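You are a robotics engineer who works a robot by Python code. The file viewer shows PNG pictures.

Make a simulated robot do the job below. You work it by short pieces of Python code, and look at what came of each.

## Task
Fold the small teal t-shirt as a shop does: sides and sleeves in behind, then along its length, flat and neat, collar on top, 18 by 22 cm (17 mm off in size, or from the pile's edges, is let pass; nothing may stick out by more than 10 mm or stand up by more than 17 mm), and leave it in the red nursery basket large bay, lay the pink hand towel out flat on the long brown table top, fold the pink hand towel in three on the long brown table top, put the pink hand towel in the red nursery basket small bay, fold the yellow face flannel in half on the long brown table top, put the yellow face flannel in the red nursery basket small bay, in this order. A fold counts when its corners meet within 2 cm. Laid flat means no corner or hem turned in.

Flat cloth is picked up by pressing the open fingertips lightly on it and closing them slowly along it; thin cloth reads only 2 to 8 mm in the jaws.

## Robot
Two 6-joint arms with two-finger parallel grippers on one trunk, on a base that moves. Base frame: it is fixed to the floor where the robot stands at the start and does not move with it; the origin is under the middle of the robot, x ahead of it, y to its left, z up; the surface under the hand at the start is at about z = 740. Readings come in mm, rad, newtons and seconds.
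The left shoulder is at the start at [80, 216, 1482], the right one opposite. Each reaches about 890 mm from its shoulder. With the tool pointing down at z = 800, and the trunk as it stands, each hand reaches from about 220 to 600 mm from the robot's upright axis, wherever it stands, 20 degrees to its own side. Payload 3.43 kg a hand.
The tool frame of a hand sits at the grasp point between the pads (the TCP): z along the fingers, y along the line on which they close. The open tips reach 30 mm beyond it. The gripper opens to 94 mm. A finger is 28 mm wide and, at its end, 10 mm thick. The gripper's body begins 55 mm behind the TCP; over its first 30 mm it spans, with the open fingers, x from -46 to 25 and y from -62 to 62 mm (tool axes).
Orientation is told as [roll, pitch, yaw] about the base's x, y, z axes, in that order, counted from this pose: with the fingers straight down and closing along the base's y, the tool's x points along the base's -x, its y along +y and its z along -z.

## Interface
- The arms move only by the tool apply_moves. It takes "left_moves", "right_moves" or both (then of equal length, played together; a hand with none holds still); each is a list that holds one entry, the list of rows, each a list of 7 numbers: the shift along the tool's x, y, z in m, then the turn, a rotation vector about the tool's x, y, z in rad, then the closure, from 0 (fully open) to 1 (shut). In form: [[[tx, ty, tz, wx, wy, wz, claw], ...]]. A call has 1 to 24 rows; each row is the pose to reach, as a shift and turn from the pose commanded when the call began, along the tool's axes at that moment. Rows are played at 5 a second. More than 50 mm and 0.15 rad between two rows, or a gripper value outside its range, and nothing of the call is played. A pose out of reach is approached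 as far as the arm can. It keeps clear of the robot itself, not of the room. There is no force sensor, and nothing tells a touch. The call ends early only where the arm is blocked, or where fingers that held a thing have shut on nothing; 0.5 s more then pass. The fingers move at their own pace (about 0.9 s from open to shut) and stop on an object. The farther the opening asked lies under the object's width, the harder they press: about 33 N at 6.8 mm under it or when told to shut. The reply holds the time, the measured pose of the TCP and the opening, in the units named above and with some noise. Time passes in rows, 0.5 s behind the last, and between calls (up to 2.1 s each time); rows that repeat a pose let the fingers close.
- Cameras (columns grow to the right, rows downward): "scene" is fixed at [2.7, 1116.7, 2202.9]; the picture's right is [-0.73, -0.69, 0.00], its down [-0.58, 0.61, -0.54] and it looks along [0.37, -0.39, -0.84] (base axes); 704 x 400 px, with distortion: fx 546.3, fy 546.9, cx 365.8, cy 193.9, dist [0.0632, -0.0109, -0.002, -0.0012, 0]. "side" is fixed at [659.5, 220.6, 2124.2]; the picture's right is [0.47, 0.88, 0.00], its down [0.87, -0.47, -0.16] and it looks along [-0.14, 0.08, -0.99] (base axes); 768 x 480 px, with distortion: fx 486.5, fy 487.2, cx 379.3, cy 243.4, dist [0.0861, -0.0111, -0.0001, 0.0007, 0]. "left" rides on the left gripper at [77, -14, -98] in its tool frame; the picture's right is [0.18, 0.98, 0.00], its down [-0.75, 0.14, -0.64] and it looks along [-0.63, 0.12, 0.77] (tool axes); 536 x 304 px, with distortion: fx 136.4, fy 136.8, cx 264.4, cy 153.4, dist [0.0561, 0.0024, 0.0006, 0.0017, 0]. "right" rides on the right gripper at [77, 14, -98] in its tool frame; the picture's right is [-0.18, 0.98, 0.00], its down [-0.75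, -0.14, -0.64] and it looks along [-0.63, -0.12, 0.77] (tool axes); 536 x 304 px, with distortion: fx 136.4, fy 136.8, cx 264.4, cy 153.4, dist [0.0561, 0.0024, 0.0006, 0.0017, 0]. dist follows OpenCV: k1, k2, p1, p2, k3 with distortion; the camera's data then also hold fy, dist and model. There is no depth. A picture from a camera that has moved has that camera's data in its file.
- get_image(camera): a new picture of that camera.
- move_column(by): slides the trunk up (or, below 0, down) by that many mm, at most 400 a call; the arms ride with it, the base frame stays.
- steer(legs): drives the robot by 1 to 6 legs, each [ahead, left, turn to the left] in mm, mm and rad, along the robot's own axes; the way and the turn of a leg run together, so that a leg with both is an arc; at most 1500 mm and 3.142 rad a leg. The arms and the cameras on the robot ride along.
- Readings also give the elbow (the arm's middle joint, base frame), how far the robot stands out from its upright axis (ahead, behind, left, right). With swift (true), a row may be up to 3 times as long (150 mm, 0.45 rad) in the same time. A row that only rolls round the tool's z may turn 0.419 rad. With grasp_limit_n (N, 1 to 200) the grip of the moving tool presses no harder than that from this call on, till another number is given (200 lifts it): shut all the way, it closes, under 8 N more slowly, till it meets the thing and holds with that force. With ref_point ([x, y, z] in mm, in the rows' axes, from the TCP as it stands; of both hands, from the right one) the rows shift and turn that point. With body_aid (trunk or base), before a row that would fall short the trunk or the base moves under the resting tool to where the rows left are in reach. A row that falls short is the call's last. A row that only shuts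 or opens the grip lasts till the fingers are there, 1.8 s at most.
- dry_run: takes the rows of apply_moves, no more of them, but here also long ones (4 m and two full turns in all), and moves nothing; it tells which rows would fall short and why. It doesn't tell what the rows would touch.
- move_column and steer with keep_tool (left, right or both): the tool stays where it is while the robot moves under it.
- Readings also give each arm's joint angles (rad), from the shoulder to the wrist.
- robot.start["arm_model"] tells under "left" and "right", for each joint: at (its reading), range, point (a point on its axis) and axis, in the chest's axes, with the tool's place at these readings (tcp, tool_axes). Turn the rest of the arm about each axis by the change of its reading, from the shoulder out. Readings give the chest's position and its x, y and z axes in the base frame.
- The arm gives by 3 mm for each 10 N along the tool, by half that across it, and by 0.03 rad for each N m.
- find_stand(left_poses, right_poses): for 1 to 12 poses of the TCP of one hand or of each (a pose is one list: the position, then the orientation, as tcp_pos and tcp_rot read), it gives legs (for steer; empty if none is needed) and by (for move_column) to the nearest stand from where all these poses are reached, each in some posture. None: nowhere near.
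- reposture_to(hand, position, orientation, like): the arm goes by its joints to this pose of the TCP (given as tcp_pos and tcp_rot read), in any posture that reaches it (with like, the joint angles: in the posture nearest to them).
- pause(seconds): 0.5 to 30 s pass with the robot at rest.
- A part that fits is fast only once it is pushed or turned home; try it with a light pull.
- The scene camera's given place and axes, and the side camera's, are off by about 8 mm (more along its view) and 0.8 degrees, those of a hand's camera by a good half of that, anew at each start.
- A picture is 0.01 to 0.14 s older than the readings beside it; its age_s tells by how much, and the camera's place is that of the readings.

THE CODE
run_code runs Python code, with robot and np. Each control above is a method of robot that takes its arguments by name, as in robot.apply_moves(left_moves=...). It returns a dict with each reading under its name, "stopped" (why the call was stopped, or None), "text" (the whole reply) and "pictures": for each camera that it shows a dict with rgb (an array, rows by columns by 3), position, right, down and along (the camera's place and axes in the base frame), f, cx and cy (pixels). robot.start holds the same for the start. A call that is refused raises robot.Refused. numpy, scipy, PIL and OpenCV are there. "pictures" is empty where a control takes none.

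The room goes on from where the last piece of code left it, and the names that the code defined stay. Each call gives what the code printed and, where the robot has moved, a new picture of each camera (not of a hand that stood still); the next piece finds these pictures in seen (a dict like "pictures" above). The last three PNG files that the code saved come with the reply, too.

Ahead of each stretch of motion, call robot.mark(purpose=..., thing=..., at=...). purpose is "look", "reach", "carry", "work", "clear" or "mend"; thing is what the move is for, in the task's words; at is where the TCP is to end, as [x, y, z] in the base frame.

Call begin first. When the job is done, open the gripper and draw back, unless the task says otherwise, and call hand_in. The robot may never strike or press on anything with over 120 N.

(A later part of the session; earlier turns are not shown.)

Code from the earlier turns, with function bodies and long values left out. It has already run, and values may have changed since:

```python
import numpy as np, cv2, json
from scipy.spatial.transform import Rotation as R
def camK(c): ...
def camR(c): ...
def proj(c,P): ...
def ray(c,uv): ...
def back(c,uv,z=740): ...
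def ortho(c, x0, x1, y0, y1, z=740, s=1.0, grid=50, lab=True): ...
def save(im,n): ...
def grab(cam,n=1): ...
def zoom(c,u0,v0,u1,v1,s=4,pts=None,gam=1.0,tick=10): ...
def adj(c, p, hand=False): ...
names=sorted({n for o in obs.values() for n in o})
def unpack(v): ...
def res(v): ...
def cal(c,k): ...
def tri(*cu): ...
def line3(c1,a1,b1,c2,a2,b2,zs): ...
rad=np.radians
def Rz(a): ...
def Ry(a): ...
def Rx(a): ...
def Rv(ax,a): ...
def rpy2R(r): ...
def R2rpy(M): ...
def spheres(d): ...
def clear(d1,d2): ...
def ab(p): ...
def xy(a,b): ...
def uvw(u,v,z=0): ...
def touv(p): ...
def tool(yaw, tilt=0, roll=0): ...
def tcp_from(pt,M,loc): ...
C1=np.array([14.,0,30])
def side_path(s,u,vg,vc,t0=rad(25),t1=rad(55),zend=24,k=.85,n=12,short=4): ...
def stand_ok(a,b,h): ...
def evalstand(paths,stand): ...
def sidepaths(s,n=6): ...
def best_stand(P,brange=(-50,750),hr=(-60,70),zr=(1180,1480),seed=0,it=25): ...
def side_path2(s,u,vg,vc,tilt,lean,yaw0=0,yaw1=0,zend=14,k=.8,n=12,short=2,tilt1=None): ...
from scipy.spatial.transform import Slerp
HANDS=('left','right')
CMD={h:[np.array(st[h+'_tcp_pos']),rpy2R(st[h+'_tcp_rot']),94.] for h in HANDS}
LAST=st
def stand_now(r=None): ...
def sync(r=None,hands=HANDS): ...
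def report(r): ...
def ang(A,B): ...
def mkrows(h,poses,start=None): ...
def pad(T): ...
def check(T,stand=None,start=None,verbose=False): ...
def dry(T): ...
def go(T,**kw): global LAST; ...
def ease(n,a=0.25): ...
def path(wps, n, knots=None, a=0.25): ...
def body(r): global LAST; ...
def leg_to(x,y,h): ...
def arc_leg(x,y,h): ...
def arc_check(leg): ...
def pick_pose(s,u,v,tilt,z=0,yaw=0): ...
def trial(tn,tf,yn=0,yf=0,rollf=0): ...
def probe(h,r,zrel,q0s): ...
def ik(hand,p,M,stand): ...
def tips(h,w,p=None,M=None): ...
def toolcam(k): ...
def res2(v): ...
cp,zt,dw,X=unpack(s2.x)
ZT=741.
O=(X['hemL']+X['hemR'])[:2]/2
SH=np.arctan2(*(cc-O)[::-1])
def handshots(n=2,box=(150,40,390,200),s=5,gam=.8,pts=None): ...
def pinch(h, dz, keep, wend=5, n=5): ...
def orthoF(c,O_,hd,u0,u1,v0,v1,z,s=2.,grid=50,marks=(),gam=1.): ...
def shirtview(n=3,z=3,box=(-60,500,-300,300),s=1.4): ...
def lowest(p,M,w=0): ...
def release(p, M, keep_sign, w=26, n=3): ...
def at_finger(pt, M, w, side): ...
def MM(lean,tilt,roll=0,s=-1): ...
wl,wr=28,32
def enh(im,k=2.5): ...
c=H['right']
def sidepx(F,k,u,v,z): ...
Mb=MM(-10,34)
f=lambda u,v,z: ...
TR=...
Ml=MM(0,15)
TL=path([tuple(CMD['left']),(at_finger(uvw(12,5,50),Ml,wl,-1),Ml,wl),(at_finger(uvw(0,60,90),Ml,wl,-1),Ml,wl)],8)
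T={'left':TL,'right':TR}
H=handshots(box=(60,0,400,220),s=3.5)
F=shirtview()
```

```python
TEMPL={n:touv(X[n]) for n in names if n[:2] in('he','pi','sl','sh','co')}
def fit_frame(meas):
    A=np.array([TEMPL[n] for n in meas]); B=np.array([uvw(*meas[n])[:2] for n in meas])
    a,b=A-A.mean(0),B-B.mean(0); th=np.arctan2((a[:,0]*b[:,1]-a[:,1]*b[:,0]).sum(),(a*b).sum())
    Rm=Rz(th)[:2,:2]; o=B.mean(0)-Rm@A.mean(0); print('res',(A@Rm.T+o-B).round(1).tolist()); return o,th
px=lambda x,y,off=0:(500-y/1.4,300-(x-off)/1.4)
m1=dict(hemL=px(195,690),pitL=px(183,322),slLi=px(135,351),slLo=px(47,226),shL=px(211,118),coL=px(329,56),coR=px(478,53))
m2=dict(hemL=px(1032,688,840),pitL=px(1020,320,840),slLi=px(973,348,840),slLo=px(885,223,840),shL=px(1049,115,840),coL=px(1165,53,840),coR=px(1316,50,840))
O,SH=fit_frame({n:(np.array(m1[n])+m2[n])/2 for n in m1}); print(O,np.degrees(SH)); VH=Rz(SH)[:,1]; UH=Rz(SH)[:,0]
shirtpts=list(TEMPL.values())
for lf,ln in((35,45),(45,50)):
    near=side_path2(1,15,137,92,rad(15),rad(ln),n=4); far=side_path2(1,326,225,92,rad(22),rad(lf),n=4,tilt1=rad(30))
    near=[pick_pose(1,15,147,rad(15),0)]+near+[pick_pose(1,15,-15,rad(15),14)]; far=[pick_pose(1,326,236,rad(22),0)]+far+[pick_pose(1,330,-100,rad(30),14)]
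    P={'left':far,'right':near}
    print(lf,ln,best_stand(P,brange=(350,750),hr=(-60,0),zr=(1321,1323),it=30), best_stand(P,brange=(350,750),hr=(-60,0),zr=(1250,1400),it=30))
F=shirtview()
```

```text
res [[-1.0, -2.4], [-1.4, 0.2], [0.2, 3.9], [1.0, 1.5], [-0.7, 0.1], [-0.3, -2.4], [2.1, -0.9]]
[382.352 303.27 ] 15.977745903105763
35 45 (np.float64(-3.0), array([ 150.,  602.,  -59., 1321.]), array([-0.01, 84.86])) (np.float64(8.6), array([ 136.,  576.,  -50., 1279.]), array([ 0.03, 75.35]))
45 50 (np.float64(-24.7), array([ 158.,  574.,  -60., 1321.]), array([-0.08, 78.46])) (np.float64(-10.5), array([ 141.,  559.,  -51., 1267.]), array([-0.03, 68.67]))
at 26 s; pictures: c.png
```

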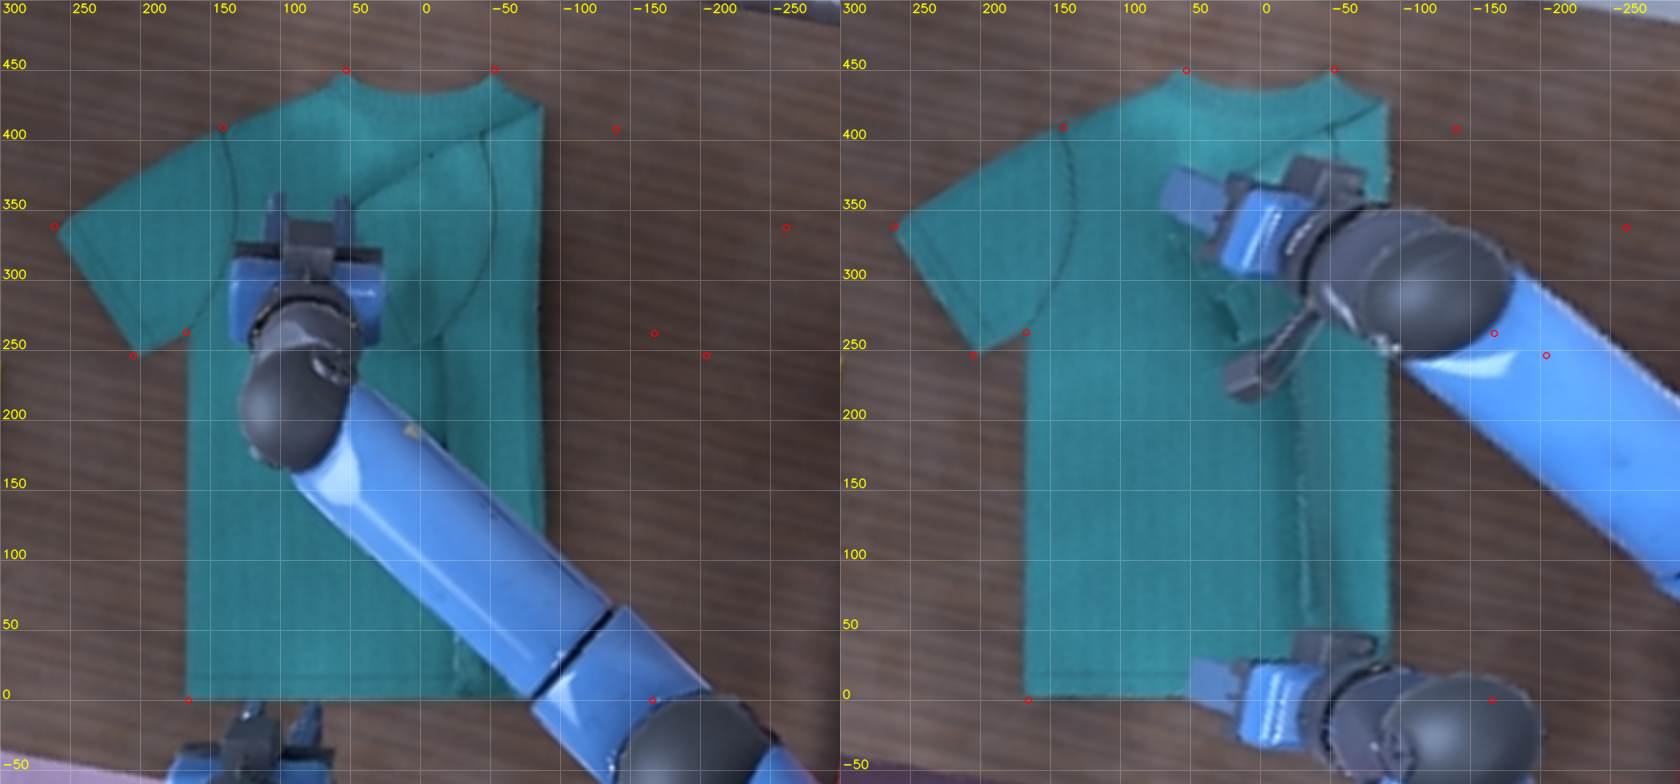

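```python
for lf,ln in((20,42),(28,42)):
    near=side_path2(1,15,137,92,rad(15),rad(ln),n=4); far=side_path2(1,329,226,92,rad(25),rad(lf),n=4,tilt1=rad(38))
    near=[pick_pose(1,15,147,rad(15),0)]+near+[pick_pose(1,15,-10,rad(15),14)]; far=[pick_pose(1,329,237,rad(25),0)]+far+[pick_pose(1,335,-92,rad(38),14)]
    P={'left':far,'right':near}
    print(lf,ln,best_stand(P,brange=(350,750),hr=(-60,0),zr=(1321,1323),it=30))
    for a,b,hd in((140,540,-32),(140,560,-38),(135,575,-44)):
        print('  ',a,b,hd,round(stand_ok(a,b,rad(hd))),np.round(evalstand(P,(*xy(a,b),rad(hd),1322)),2),np.round(evalstand(P,(*xy(a,b),rad(hd),1290)),2))
```

```text
20 42 (np.float64(29.8), array([ 129.,  602.,  -50., 1321.]), array([ 0.1 , 69.01]))
   140 540 -32 8 [ 0.04 69.19] [ 0.13 61.76]
   140 560 -38 8 [ 0.07 69.41] [ 0.13 62.62]
   135 575 -44 14 [ 0.1 67.9] [ 0.1  61.59]
28 42 (np.float64(14.1), array([ 139.,  604.,  -54., 1321.]), array([ 0.05, 66.51]))
   140 540 -32 8 [-0.13 69.19] [-0.01 61.76]
   140 560 -38 8 [-0.1  69.41] [ 0.02 62.62]
   135 575 -44 14 [-0.05 67.9 ] [ 0.07 61.59]
at 26 s; pictures: none, as the robot has not moved
```

```python
def carry_to(pose,sfrom,sto):
    # the pose that is to the robot at stand sto what pose is at stand sfrom
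    p,M=pose[0],pose[1]; B=Rz(sto[2]-sfrom[2])
    return (B@(np.asarray(p)-np.array([sfrom[0],sfrom[1],sfrom[3]]))+np.array([sto[0],sto[1],sto[3]]),B@M)+tuple(pose[2:])
S2=(*xy(123,575),rad(-44),1290.)
print(np.round(evalstand(P,S2),2))
hf=pick_pose(1,329,237,rad(25),55)+(22,); hn=pick_pose(1,15,147,rad(15),55)+(24,)
now=stand_now()
tl=carry_to(hf,S2,now); tr=carry_to(hn,S2,now); print(tl[0],tr[0],ab(tl[0]),ab(tr[0]))
l0,r0=tuple(CMD['left']),tuple(CMD['right'])
T={'left':path([l0,tl],16),'right':path([r0,(r0[0]*.7+tr[0]*.3+[0,0,35],Slerp([0,1],R.from_matrix([r0[1],tr[1]]))(.3).as_matrix(),28),tr],16)}
check(T); dry(T)
def legs_via(stands):
    global LAST
    cur=np.array(stand_now()[:3]); legs=[]; worst=999; trace=[]
    for s_ in stands:
        d=Rz(-cur[2])[:2,:2]@(np.array(s_[:2])-cur[:2]); dh=s_[2]-cur[2]
        V=np.eye(2) if abs(dh)<1e-4 else np.array([[np.sin(dh),-(1-np.cos(dh))],[1-np.cos(dh),np.sin(dh)]])/dh
        v=np.linalg.solve(V,d); legs.append([float(v[0]),float(v[1]),float(dh)])
        p=cur[:2].copy(); h=cur[2]
        for i in range(20):
            p=p+Rz(h+dh/40)[:2,:2]@v/20; h+=dh/20; worst=min(worst,stand_ok(*ab(p),h)); trace.append((*p,h,stand_now()[3]))
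        cur=np.array(s_[:3])
    print('legs',np.round(legs,2).tolist(),'cord clearance',round(worst),'a range',ab(np.array(trace)[:,:2])[:,0].min().round(),ab(np.array(trace)[:,:2])[:,0].max().round())
    return legs,trace
legs,trace=legs_via([S2])
for t_ in trace[::4]: print(ab(np.array(t_[:2])).round(),ab(carry_to(tl,now,t_)[0]).round(),ab(carry_to(tr,now,t_)[0]).round())
```

```text
[ 0.04 60.29]
[132.684 587.149 860.806] [287.893 306.028 860.301] [191.04  570.834] [317.201 275.534]
rows 16 margin {'left': 0.25, 'right': 0.08} clear 97 step 33.1 0.117
every row is in reach
legs [[-86.75, 624.28, -1.51]] cord clearance 26 a range 17.0 123.0
[116.  26.] [212. 588.] [316. 284.]
[ 50. 133.] [309. 641.] [318. 320.]
[ 19. 255.] [417. 662.] [330. 353.]
[ 25. 380.] [527. 651.] [351. 382.]
[ 68. 498.] [628. 607.] [380. 402.]
at 26 s; pictures: scene, side
```

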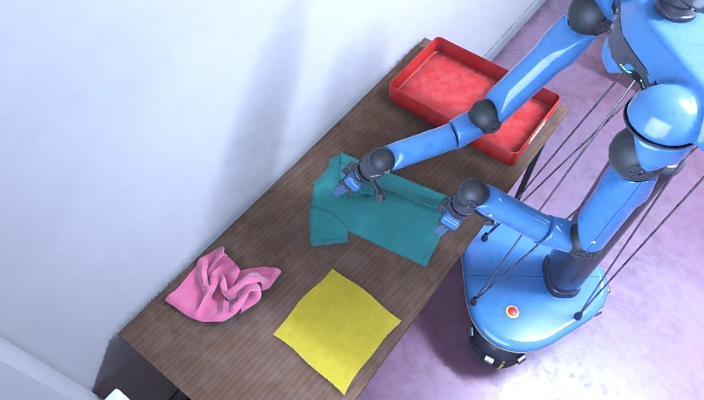

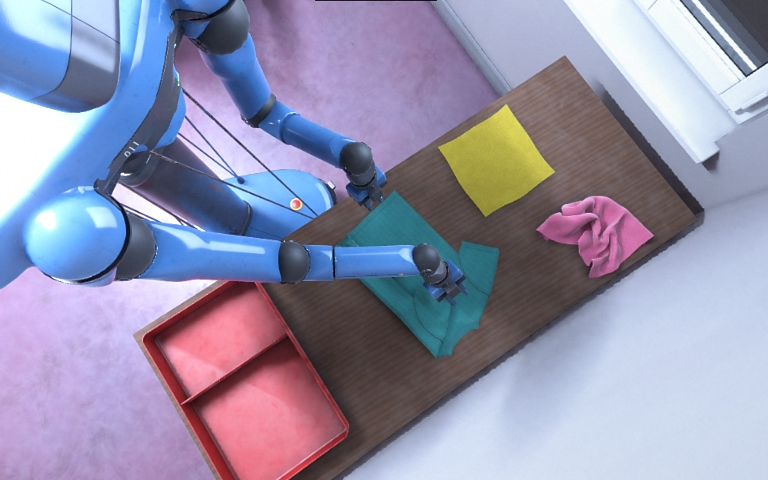

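```python
robot.mark(purpose='reach',thing='small teal t-shirt',at=[float(v) for v in hf[0]])
r=go(T)
assert not r['stopped']
Fclear={k:cal(grab(k,3),k) for k in('side','scene')}
body(robot.steer(legs=legs))
body(robot.move_column(by=float(1290-stand_now()[3])))
H=handshots(box=(100,0,440,220),s=3.5,pts=np.array([uvw(*p,3) for p in shirtpts]))
save(np.hstack([orthoF(Fclear[k],O,SH,-60,500,-300,300,ZT+3,s=1.4,marks=shirtpts) for k in Fclear]),'c.png')
```

```text
t 29.4 stopped None stand [ 136.4     17.       0.744 1321.7  ]
  left [132.7 587.  861.3] err [ 0.  -0.1  0.5] [ 0.006 -0.001 -0.   ] w 21.8 q [0.466, -0.148, 0.0, 2.117, -0.237, -1.592, 0.532]
  right [288.  305.8 860.5] err [ 0.1 -0.2  0.2] [ 0.001 -0.002  0.   ] w 25.7 q [-0.948, 0.009, 0.0, 1.993, 0.024, -1.74, -0.091]
t 33.7 stopped None stand [  74.2    575.8     -0.797 1321.7  ]
  left [644.  596.4 860.9] err [0. 0. 0.] [0. 0. 0.] w 21.8 q [0.466, -0.148, 0.0, 2.115, -0.237, -1.59, 0.531]
  right [367.5 432.8 860.2] err [0. 0. 0.] [0. 0. 0.] w 25.7 q [-0.948, 0.009, 0.0, 1.991, 0.026, -1.74, -0.091]
[73.4, 573.5, -0.799] [-653.0, 187.0]
t 34.7 stopped None stand [  73.8    575.5     -0.796 1290.2  ]
  left [643.9 596.5 829.9] err [0. 0. 0.] [0. 0. 0.] w 21.8 q [0.466, -0.147, 0.0, 2.115, -0.237, -1.59, 0.531]
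  right [367.4 432.8 829.2] err [0. 0. 0.] [0. 0. 0.] w 25.7 q [-0.948, 0.009, 0.0, 1.993, 0.026, -1.74, -0.091]
[73.2, 573.3, -0.797] [-622.0, 218.0]
at 35 s; pictures: scene, right, left, side, a.png, b.png, c.png
```

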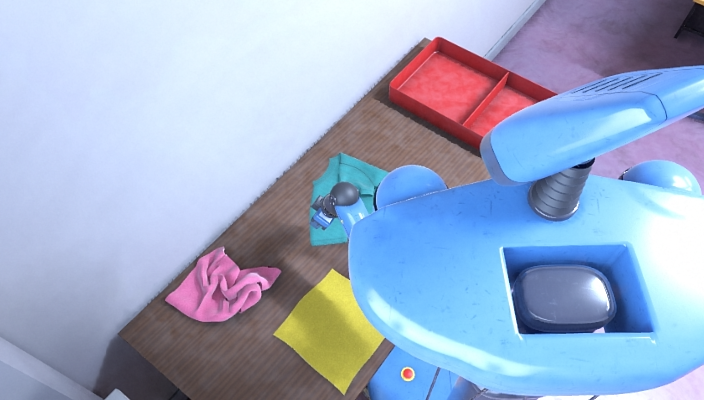

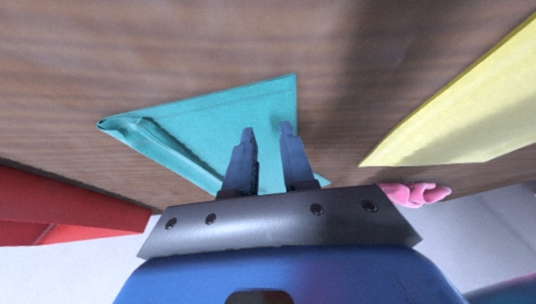

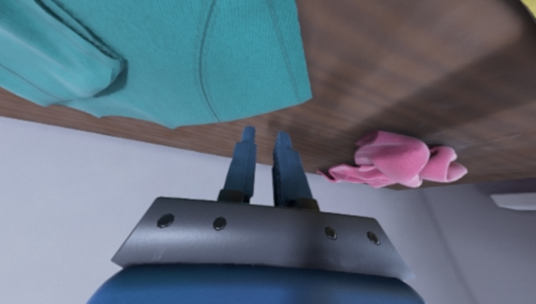

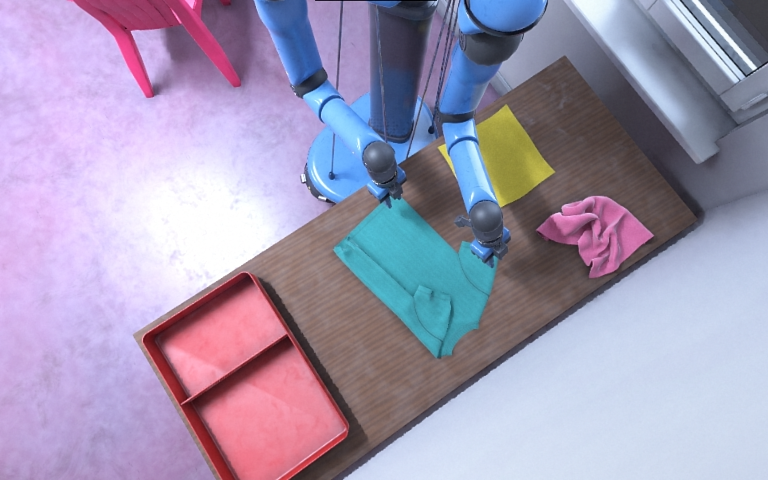

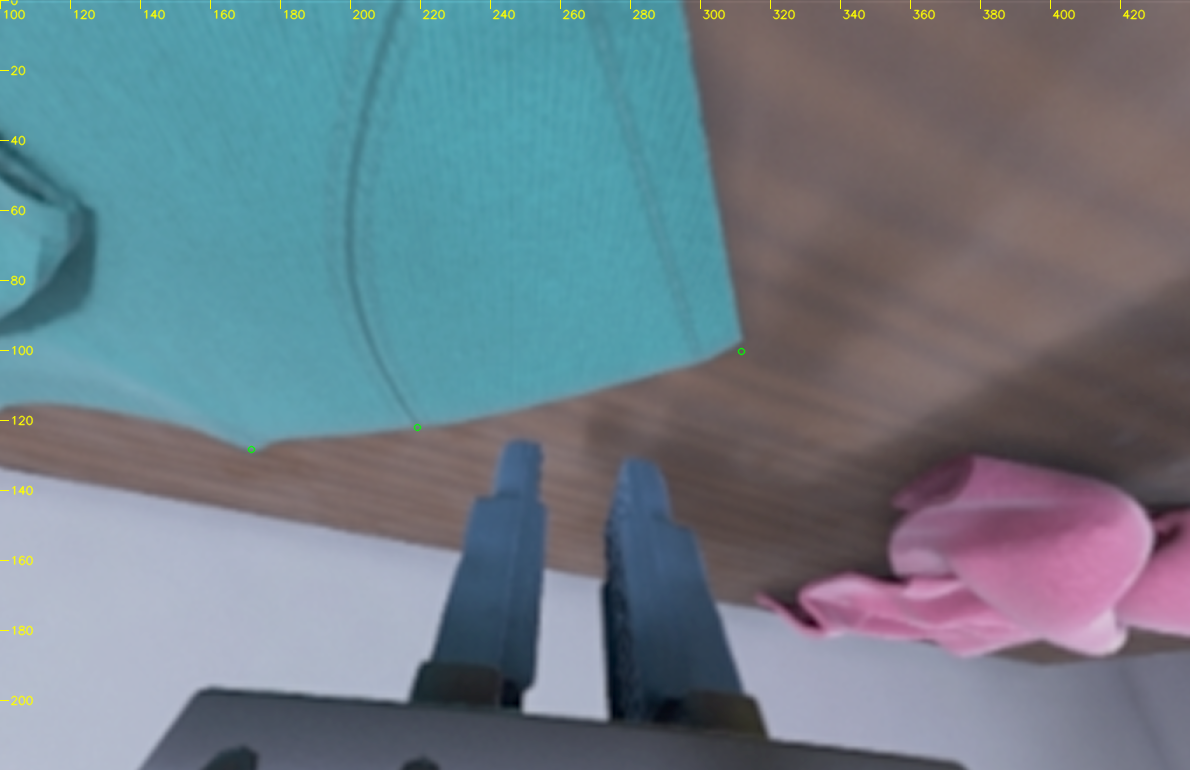

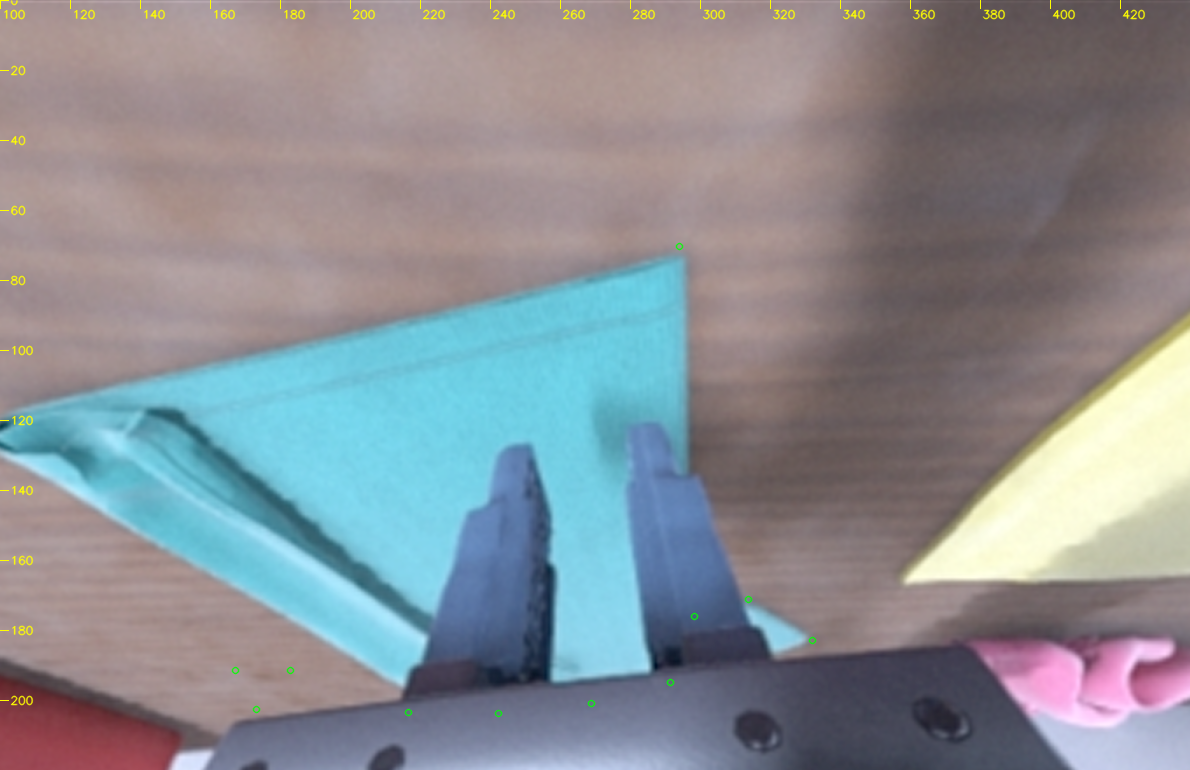

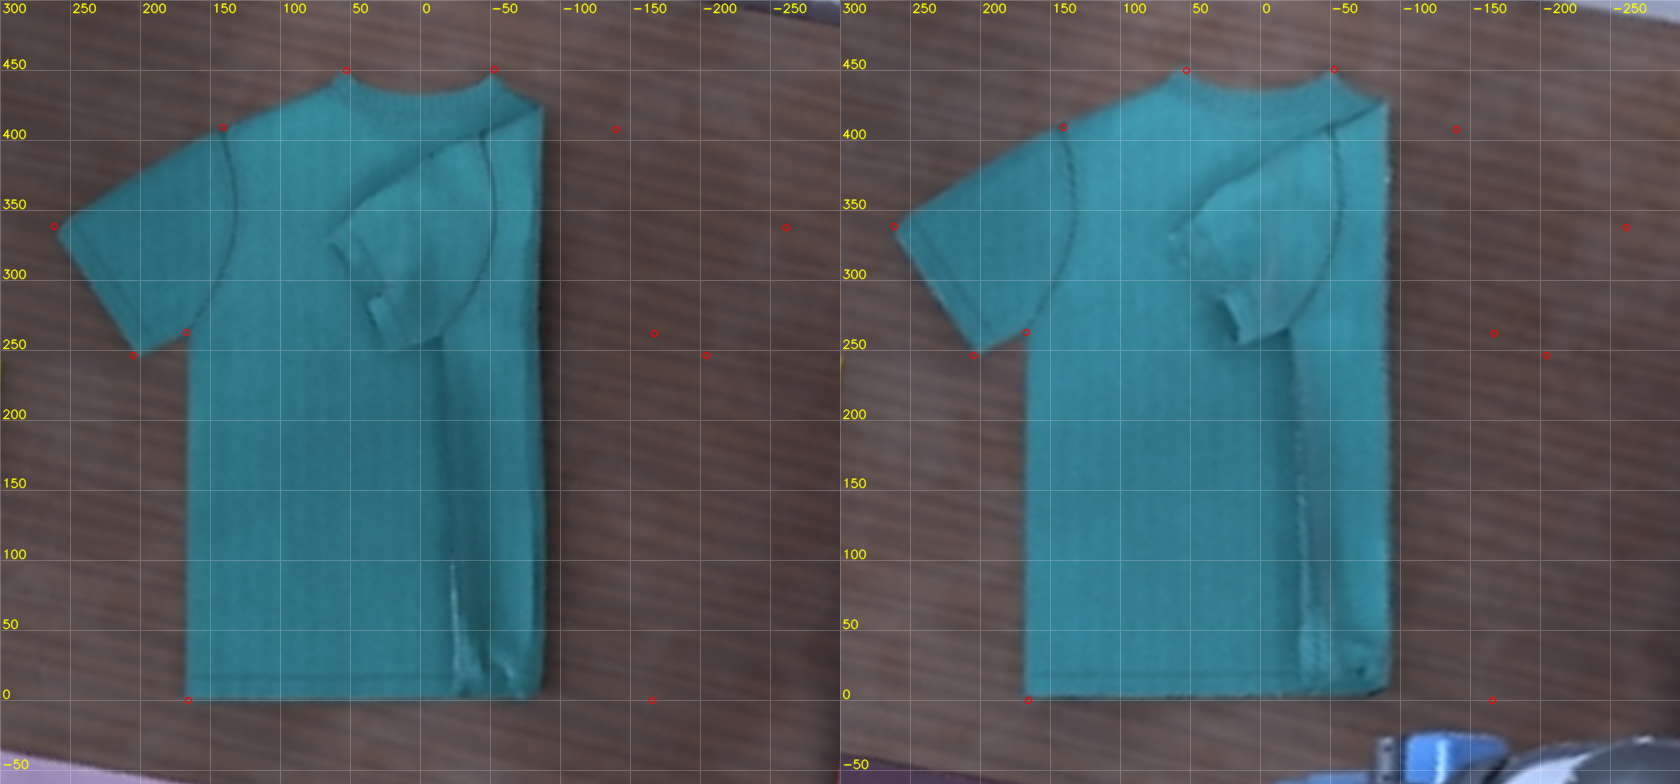

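```python
a_=touv(back(H['left'],(311.7,97.7),ZT+2.5))[0]; b_=touv(back(H['right'],(295.7,72.3),ZT+2.5))[0]; print(a_,b_)
pf,Mf=pick_pose(1,a_[0]-9,a_[1]-5.6-8-11.5,rad(25),-1.0); pn,Mn=pick_pose(1,b_[0]+14,b_[1]-8-12,rad(15),-1.5)
print(touv(pf+Mf@C1),touv(pn+Mn@C1))
for lf in(20,25):
    near=side_path2(1,15,137,92,rad(15),rad(42),n=6); far=side_path2(1,328,226,92,rad(25),rad(lf),n=6,tilt1=rad(38))
    near=[(pn,Mn)]+near+[pick_pose(1,15,-10,rad(15),14)]; far=[(pf,Mf)]+far+[pick_pose(1,335,-92,rad(38),14)]
    check({'left':[x+(0,) for x in far],'right':[x+(0,) for x in near]},verbose=lf==25)
T={'left':path([tuple(CMD['left']),(pf+[0,0,22],Mf,23),(pf,Mf,23)],7,a=.45),'right':path([tuple(CMD['right']),(pn+[0,0,22],Mn,25),(pn,Mn,25)],7,a=.45)}
dry(T)
```

```text
[335.248 260.096] [  2.54  167.458]
[326.248 234.996] [ 16.54  147.458]
rows 9 margin {'left': 0.2, 'right': 0.04} clear 58 step 69.8 0.733
0 [ 0.52 -0.22  2.   -0.23 -1.41  0.55] 0.56 [-1.   -0.03  1.85  0.02 -1.56 -0.07] 0.04 103
1 [ 0.5  -0.2   1.99 -0.24 -1.42  0.57] 0.57 [-0.97 -0.03  1.86  0.03 -1.57 -0.1 ] 0.07 109
2 [ 0.39 -0.14  2.09 -0.35 -1.61  0.6 ] 0.4 [-0.87 -0.01  1.88  0.17 -1.64 -0.16] 0.17 111
3 [ 0.22 -0.01  2.06 -0.48 -1.77  0.65] 0.24 [-0.75  0.03  1.87  0.31 -1.71 -0.22] 0.27 106
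4 [ 0.07  0.15  1.88 -0.59 -1.83  0.72] 0.17 [-0.63  0.08  1.8   0.45 -1.77 -0.29] 0.24 96
5 [-0.04  0.31  1.59 -0.67 -1.8   0.83] 0.2 [-0.52  0.13  1.69  0.57 -1.8  -0.35] 0.2 87
6 [-0.1   0.45  1.24 -0.72 -1.71  0.96] 0.3 [-0.44  0.19  1.54  0.67 -1.82 -0.41] 0.19 83
7 [-0.14  0.56  0.9  -0.77 -1.59  1.1 ] 0.21 [-0.39  0.24  1.38  0.75 -1.82 -0.47] 0.19 77
8 [-0.1   0.45  1.13 -0.62 -1.35  1.24] 0.42 [-0.58  0.1   1.75  0.12 -1.62 -0.47] 0.39 58
rows 9 margin {'left': 0.17, 'right': 0.04} clear 58 step 70.2 0.733
every row is in reach
at 35 s; pictures: scene, side
```

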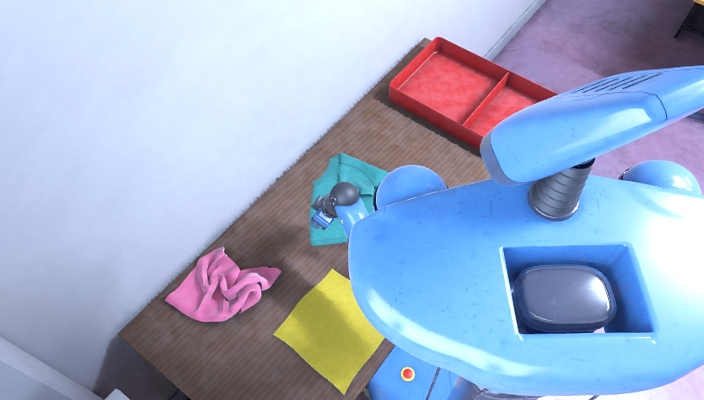

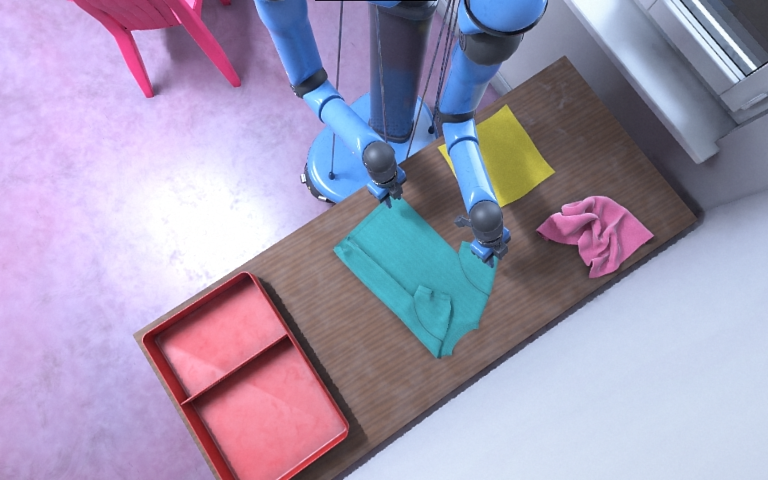

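```python
def pinch_rows(p,M,w,keep,wend=4,n=5,lead=.7):
    out=[]
    for i in range(0,n+1):
        f=i/n; g=min(1,(i+lead)/n) if i else lead/n*.5
        out.append((p+np.asarray(keep)*(w-wend)*g/2,M,w+(wend-w)*f if i<n else 0))
    out.append(out[-1]); return out
wf,wn=22,25.7
T={'left':path([tuple(CMD['left']),(pf+[0,0,22],Mf,22),(pf,Mf,22)],7,a=.45)+pinch_rows(pf,Mf,22,-VH,n=4),'right':path([tuple(CMD['right']),(pn+[0,0,22],Mn,24),(pn,Mn,24)],7,a=.45)+pinch_rows(pn,Mn,24,-VH,n=4)}
robot.mark(purpose='reach',thing='small teal t-shirt',at=[float(v) for v in T['left'][-1][0]])
r=go(T)
H=handshots()
def shirtview(n=3,z=3,box=(-60,500,-300,300),s=1.4,cams_=('side','scene'),marks=None,k=1.):
    F={k_:cal(grab(k_,n),k_) for k_ in cams_}
    im=np.hstack([orthoF(F[k_],O,SH,*box,ZT+z,s=s,marks=shirtpts if marks is None else marks) for k_ in F])
    save(enh(im,k) if k!=1 else im,'c.png'); return F
F=shirtview(cams_=('side',),s=1.8)
for h in HANDS: print(h,touv(np.array(LAST[h+'_tcp_pos'])+rpy2R(LAST[h+'_tcp_rot'])@C1))
```

```text
t 42.6 stopped None stand [  72.9    575.6     -0.796 1290.2  ]
  left [633.3 610.7 774.8] err [-0.5  0.4  1.7] [-0.     0.001  0.002] w 0.0 q [0.497, -0.208, 0.0, 1.997, -0.237, -1.422, 0.572]
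  right [366.4 442.  774.9] err [0.4 0.4 2.8] [ 0.    -0.007 -0.003] w 2.6 q [-0.97, -0.026, 0.0, 1.855, 0.026, -1.562, -0.098]
left [325.824 226.477]
right [ 17.328 137.718]
at 43 s; pictures: scene, right, left, side, a.png, b.png, c.png
```

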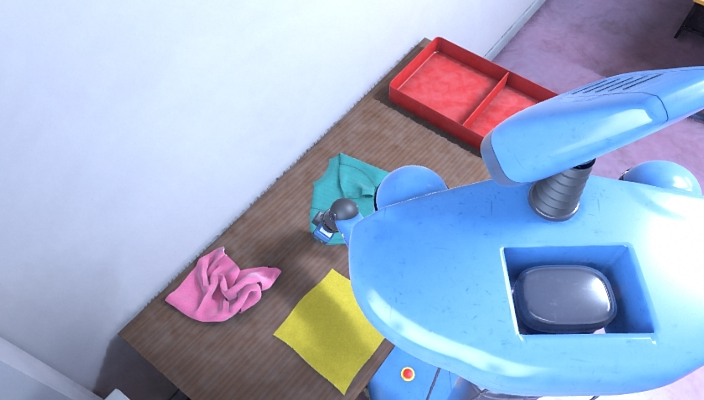

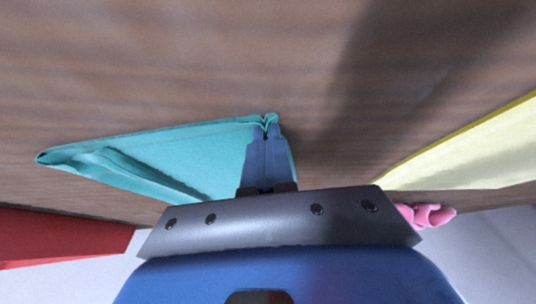

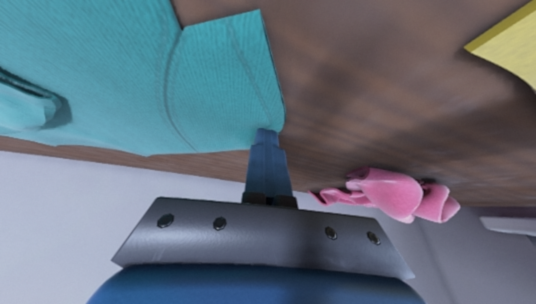

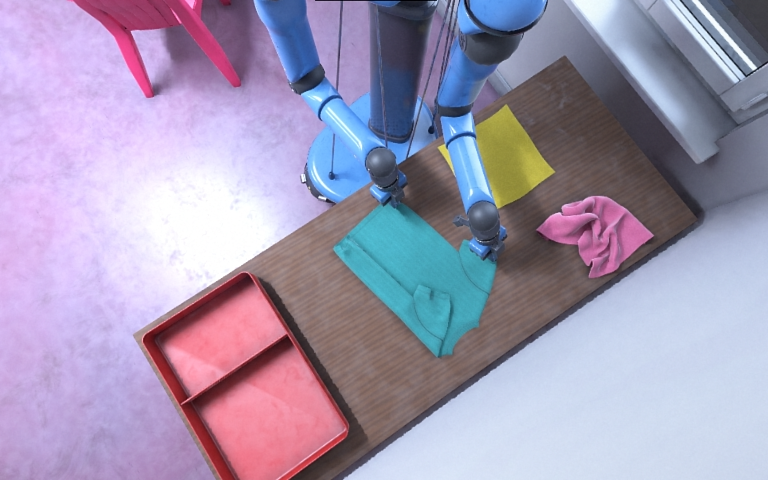

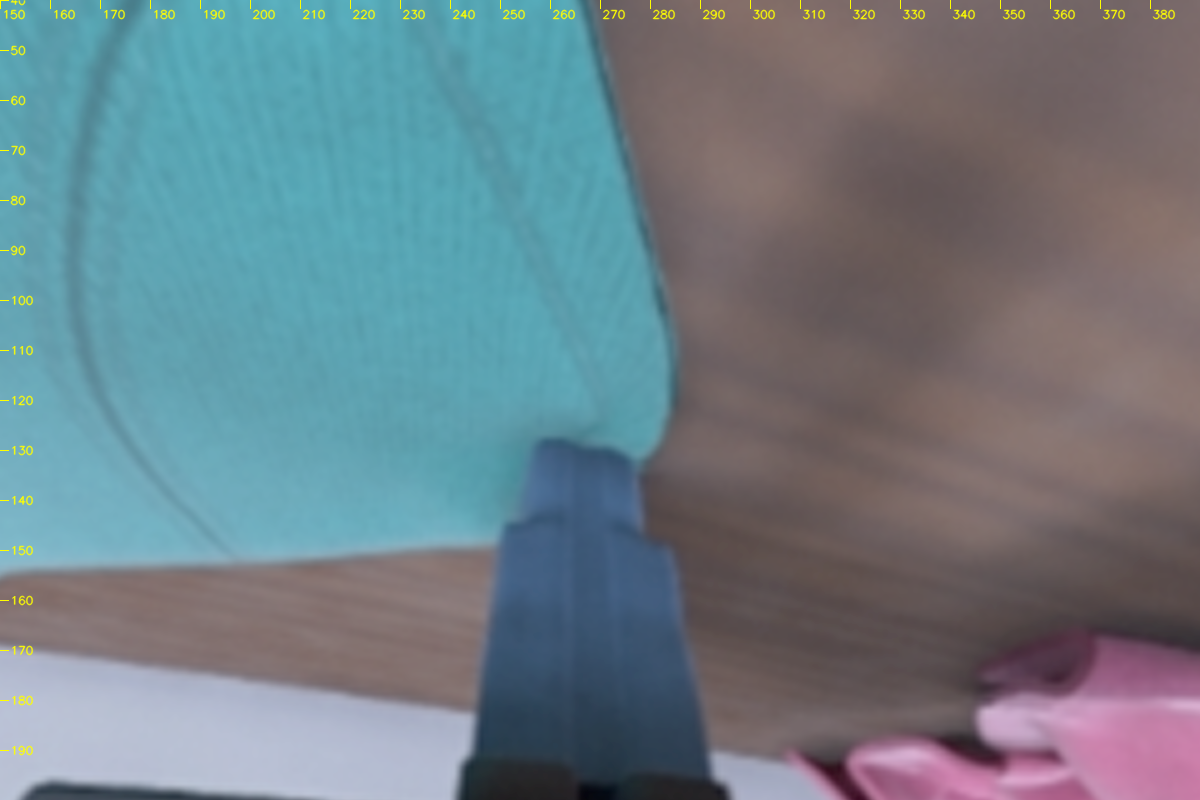

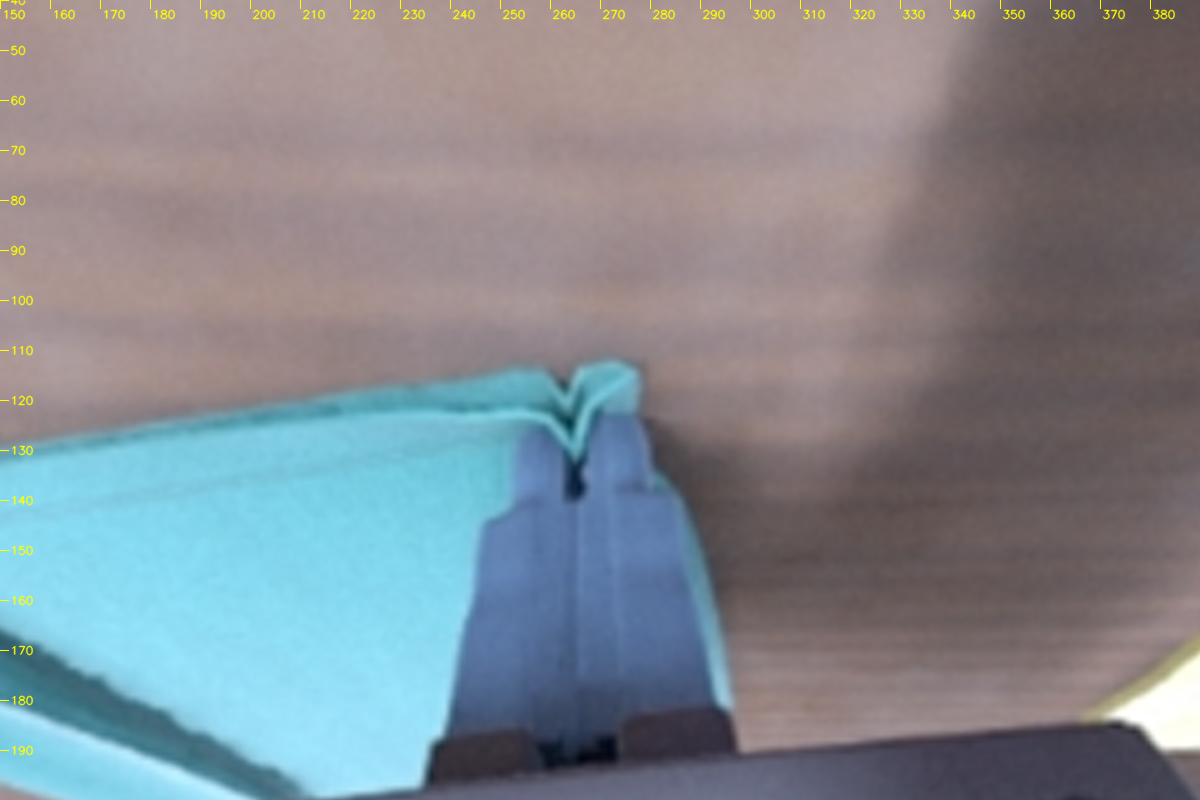

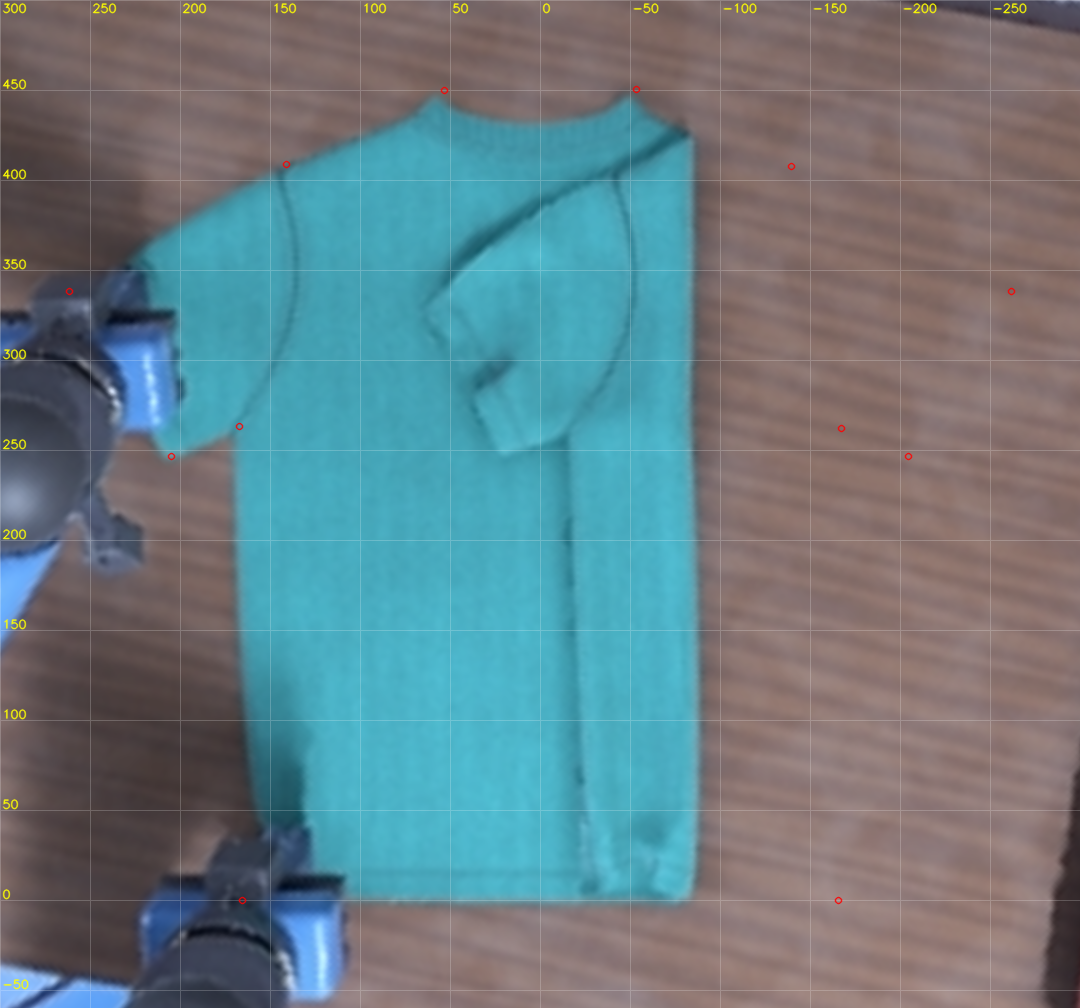

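```python
ph,Mf=pick_pose(1,320,227,rad(22),20)
robot.mark(purpose='mend',thing='small teal t-shirt',at=[float(v) for v in ph])
p0,M0,_=CMD['left']
r=go({'left':[(p0+[0,0,9],M0,0),(p0*.5+ph*.5+[0,0,6],M0,16),(ph,Mf,31)]})
c=cal(grab('left',3),'left'); save(zoom(c,150,0,390,180,5),'a.png')
save(orthoF(c,O,SH,220,420,140,300,ZT+2.5,s=4,grid=20,marks=shirtpts),'b.png')
```

```text
t 43.8 stopped None stand [  73.3    575.6     -0.796 1290.1  ]
  left [628.8 610.1 793.8] err [-0.4  0.  -0.3] [ 0.002 -0.001  0.003] w 30.9 q [0.506, -0.188, 0.0, 2.053, -0.206, -1.538, 0.543]
  right [366.5 442.  774.9] err [0.5 0.4 2.8] [ 0.002 -0.007 -0.003] w 2.6 q [-0.97, -0.026, 0.0, 1.855, 0.026, -1.564, -0.098]
at 44 s; pictures: scene, left, side, a.png, b.png
```

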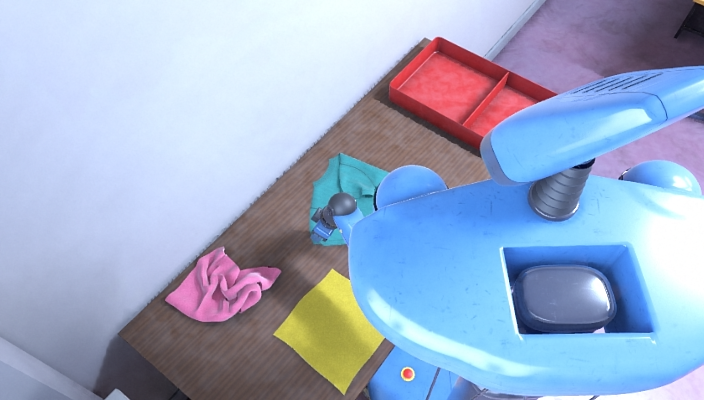

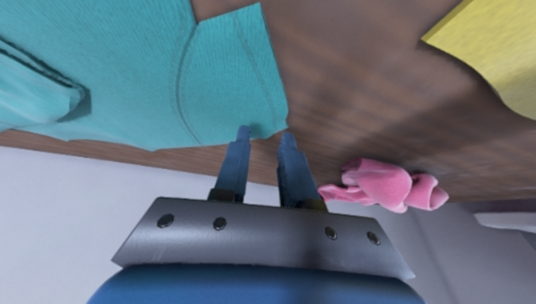

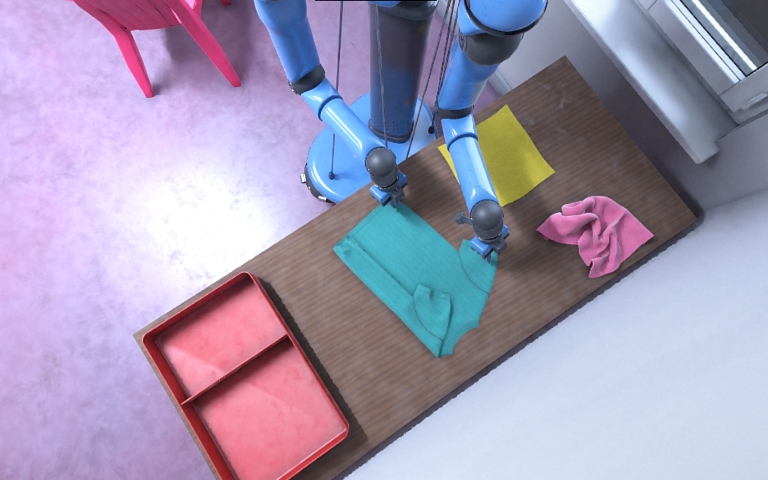

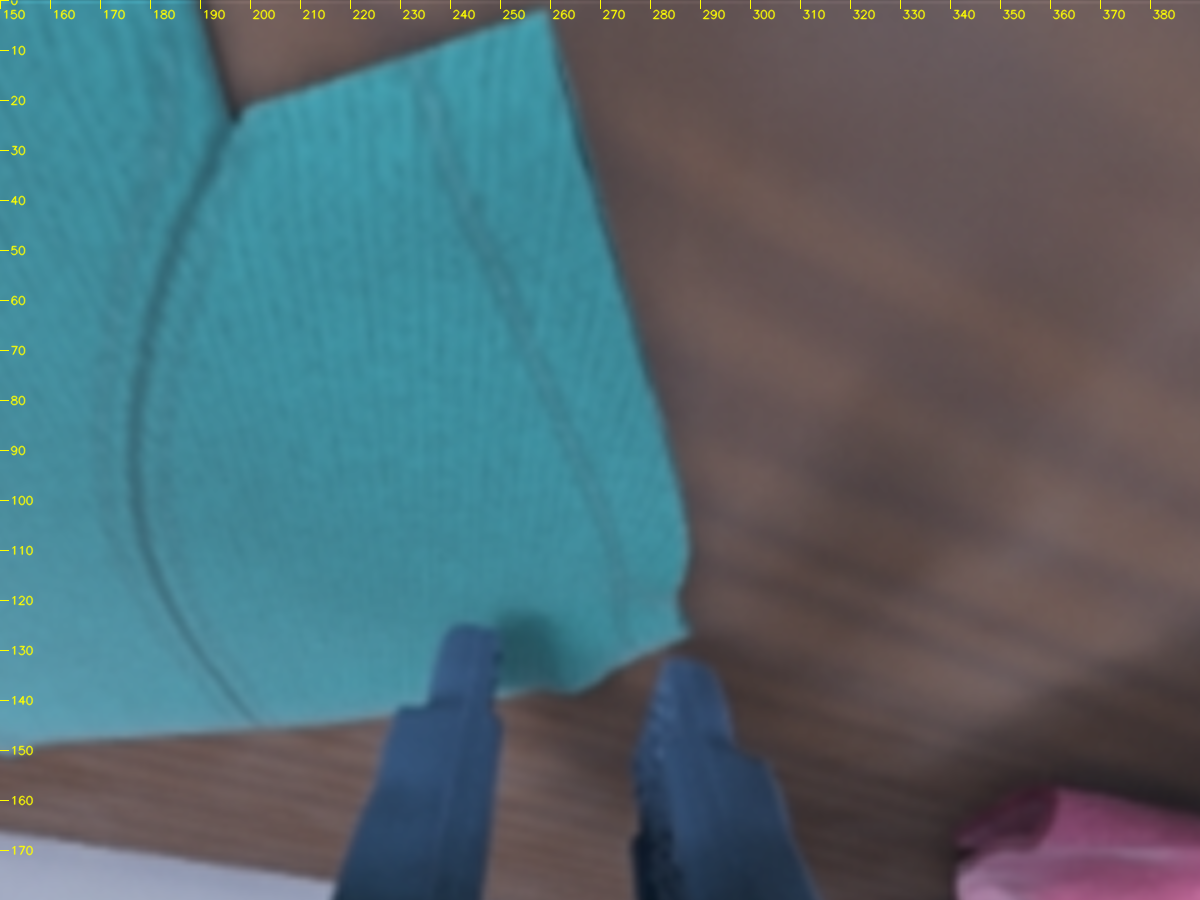

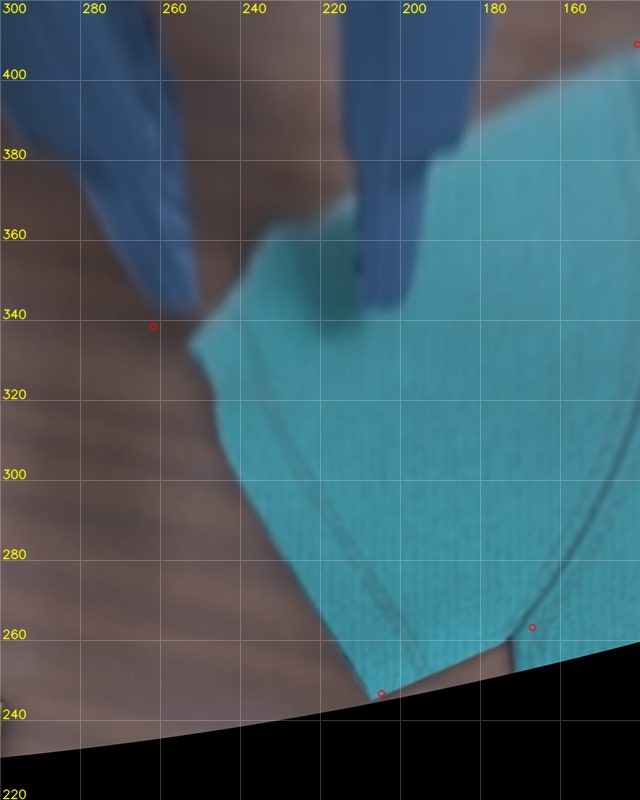

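```python
pf,Mf=pick_pose(1,320,223,rad(20),-1.8)
T={'left':path([tuple(CMD['left']),(pf,Mf,31)],4,a=.45)+pinch_rows(pf,Mf,31,-VH,n=5,lead=1.0)}
robot.mark(purpose='mend',thing='small teal t-shirt',at=[float(v) for v in T['left'][-1][0]])
r=go(T)
c=cal(grab('left',3),'left'); save(zoom(c,150,0,390,180,5),'a.png')
F=shirtview(cams_=('side',),s=1.8)
for h in HANDS: print(h,touv(np.array(LAST[h+'_tcp_pos'])+rpy2R(LAST[h+'_tcp_rot'])@C1))
```

```text
t 46.4 stopped None stand [  72.6    575.6     -0.796 1290.2  ]
  left [635.  593.4 774.6] err [-0.1 -0.2  2.4] [-0.001 -0.004  0.003] w 3.1 q [0.473, -0.152, 0.0, 1.963, -0.195, -1.52, 0.586]
  right [366.4 442.  774.9] err [0.4 0.4 2.8] [ 0.    -0.008 -0.003] w 2.6 q [-0.97, -0.026, 0.0, 1.855, 0.026, -1.56, -0.098]
left [319.985 209.306]
right [ 17.361 137.718]
at 46 s; pictures: scene, left, side, a.png, c.png
```

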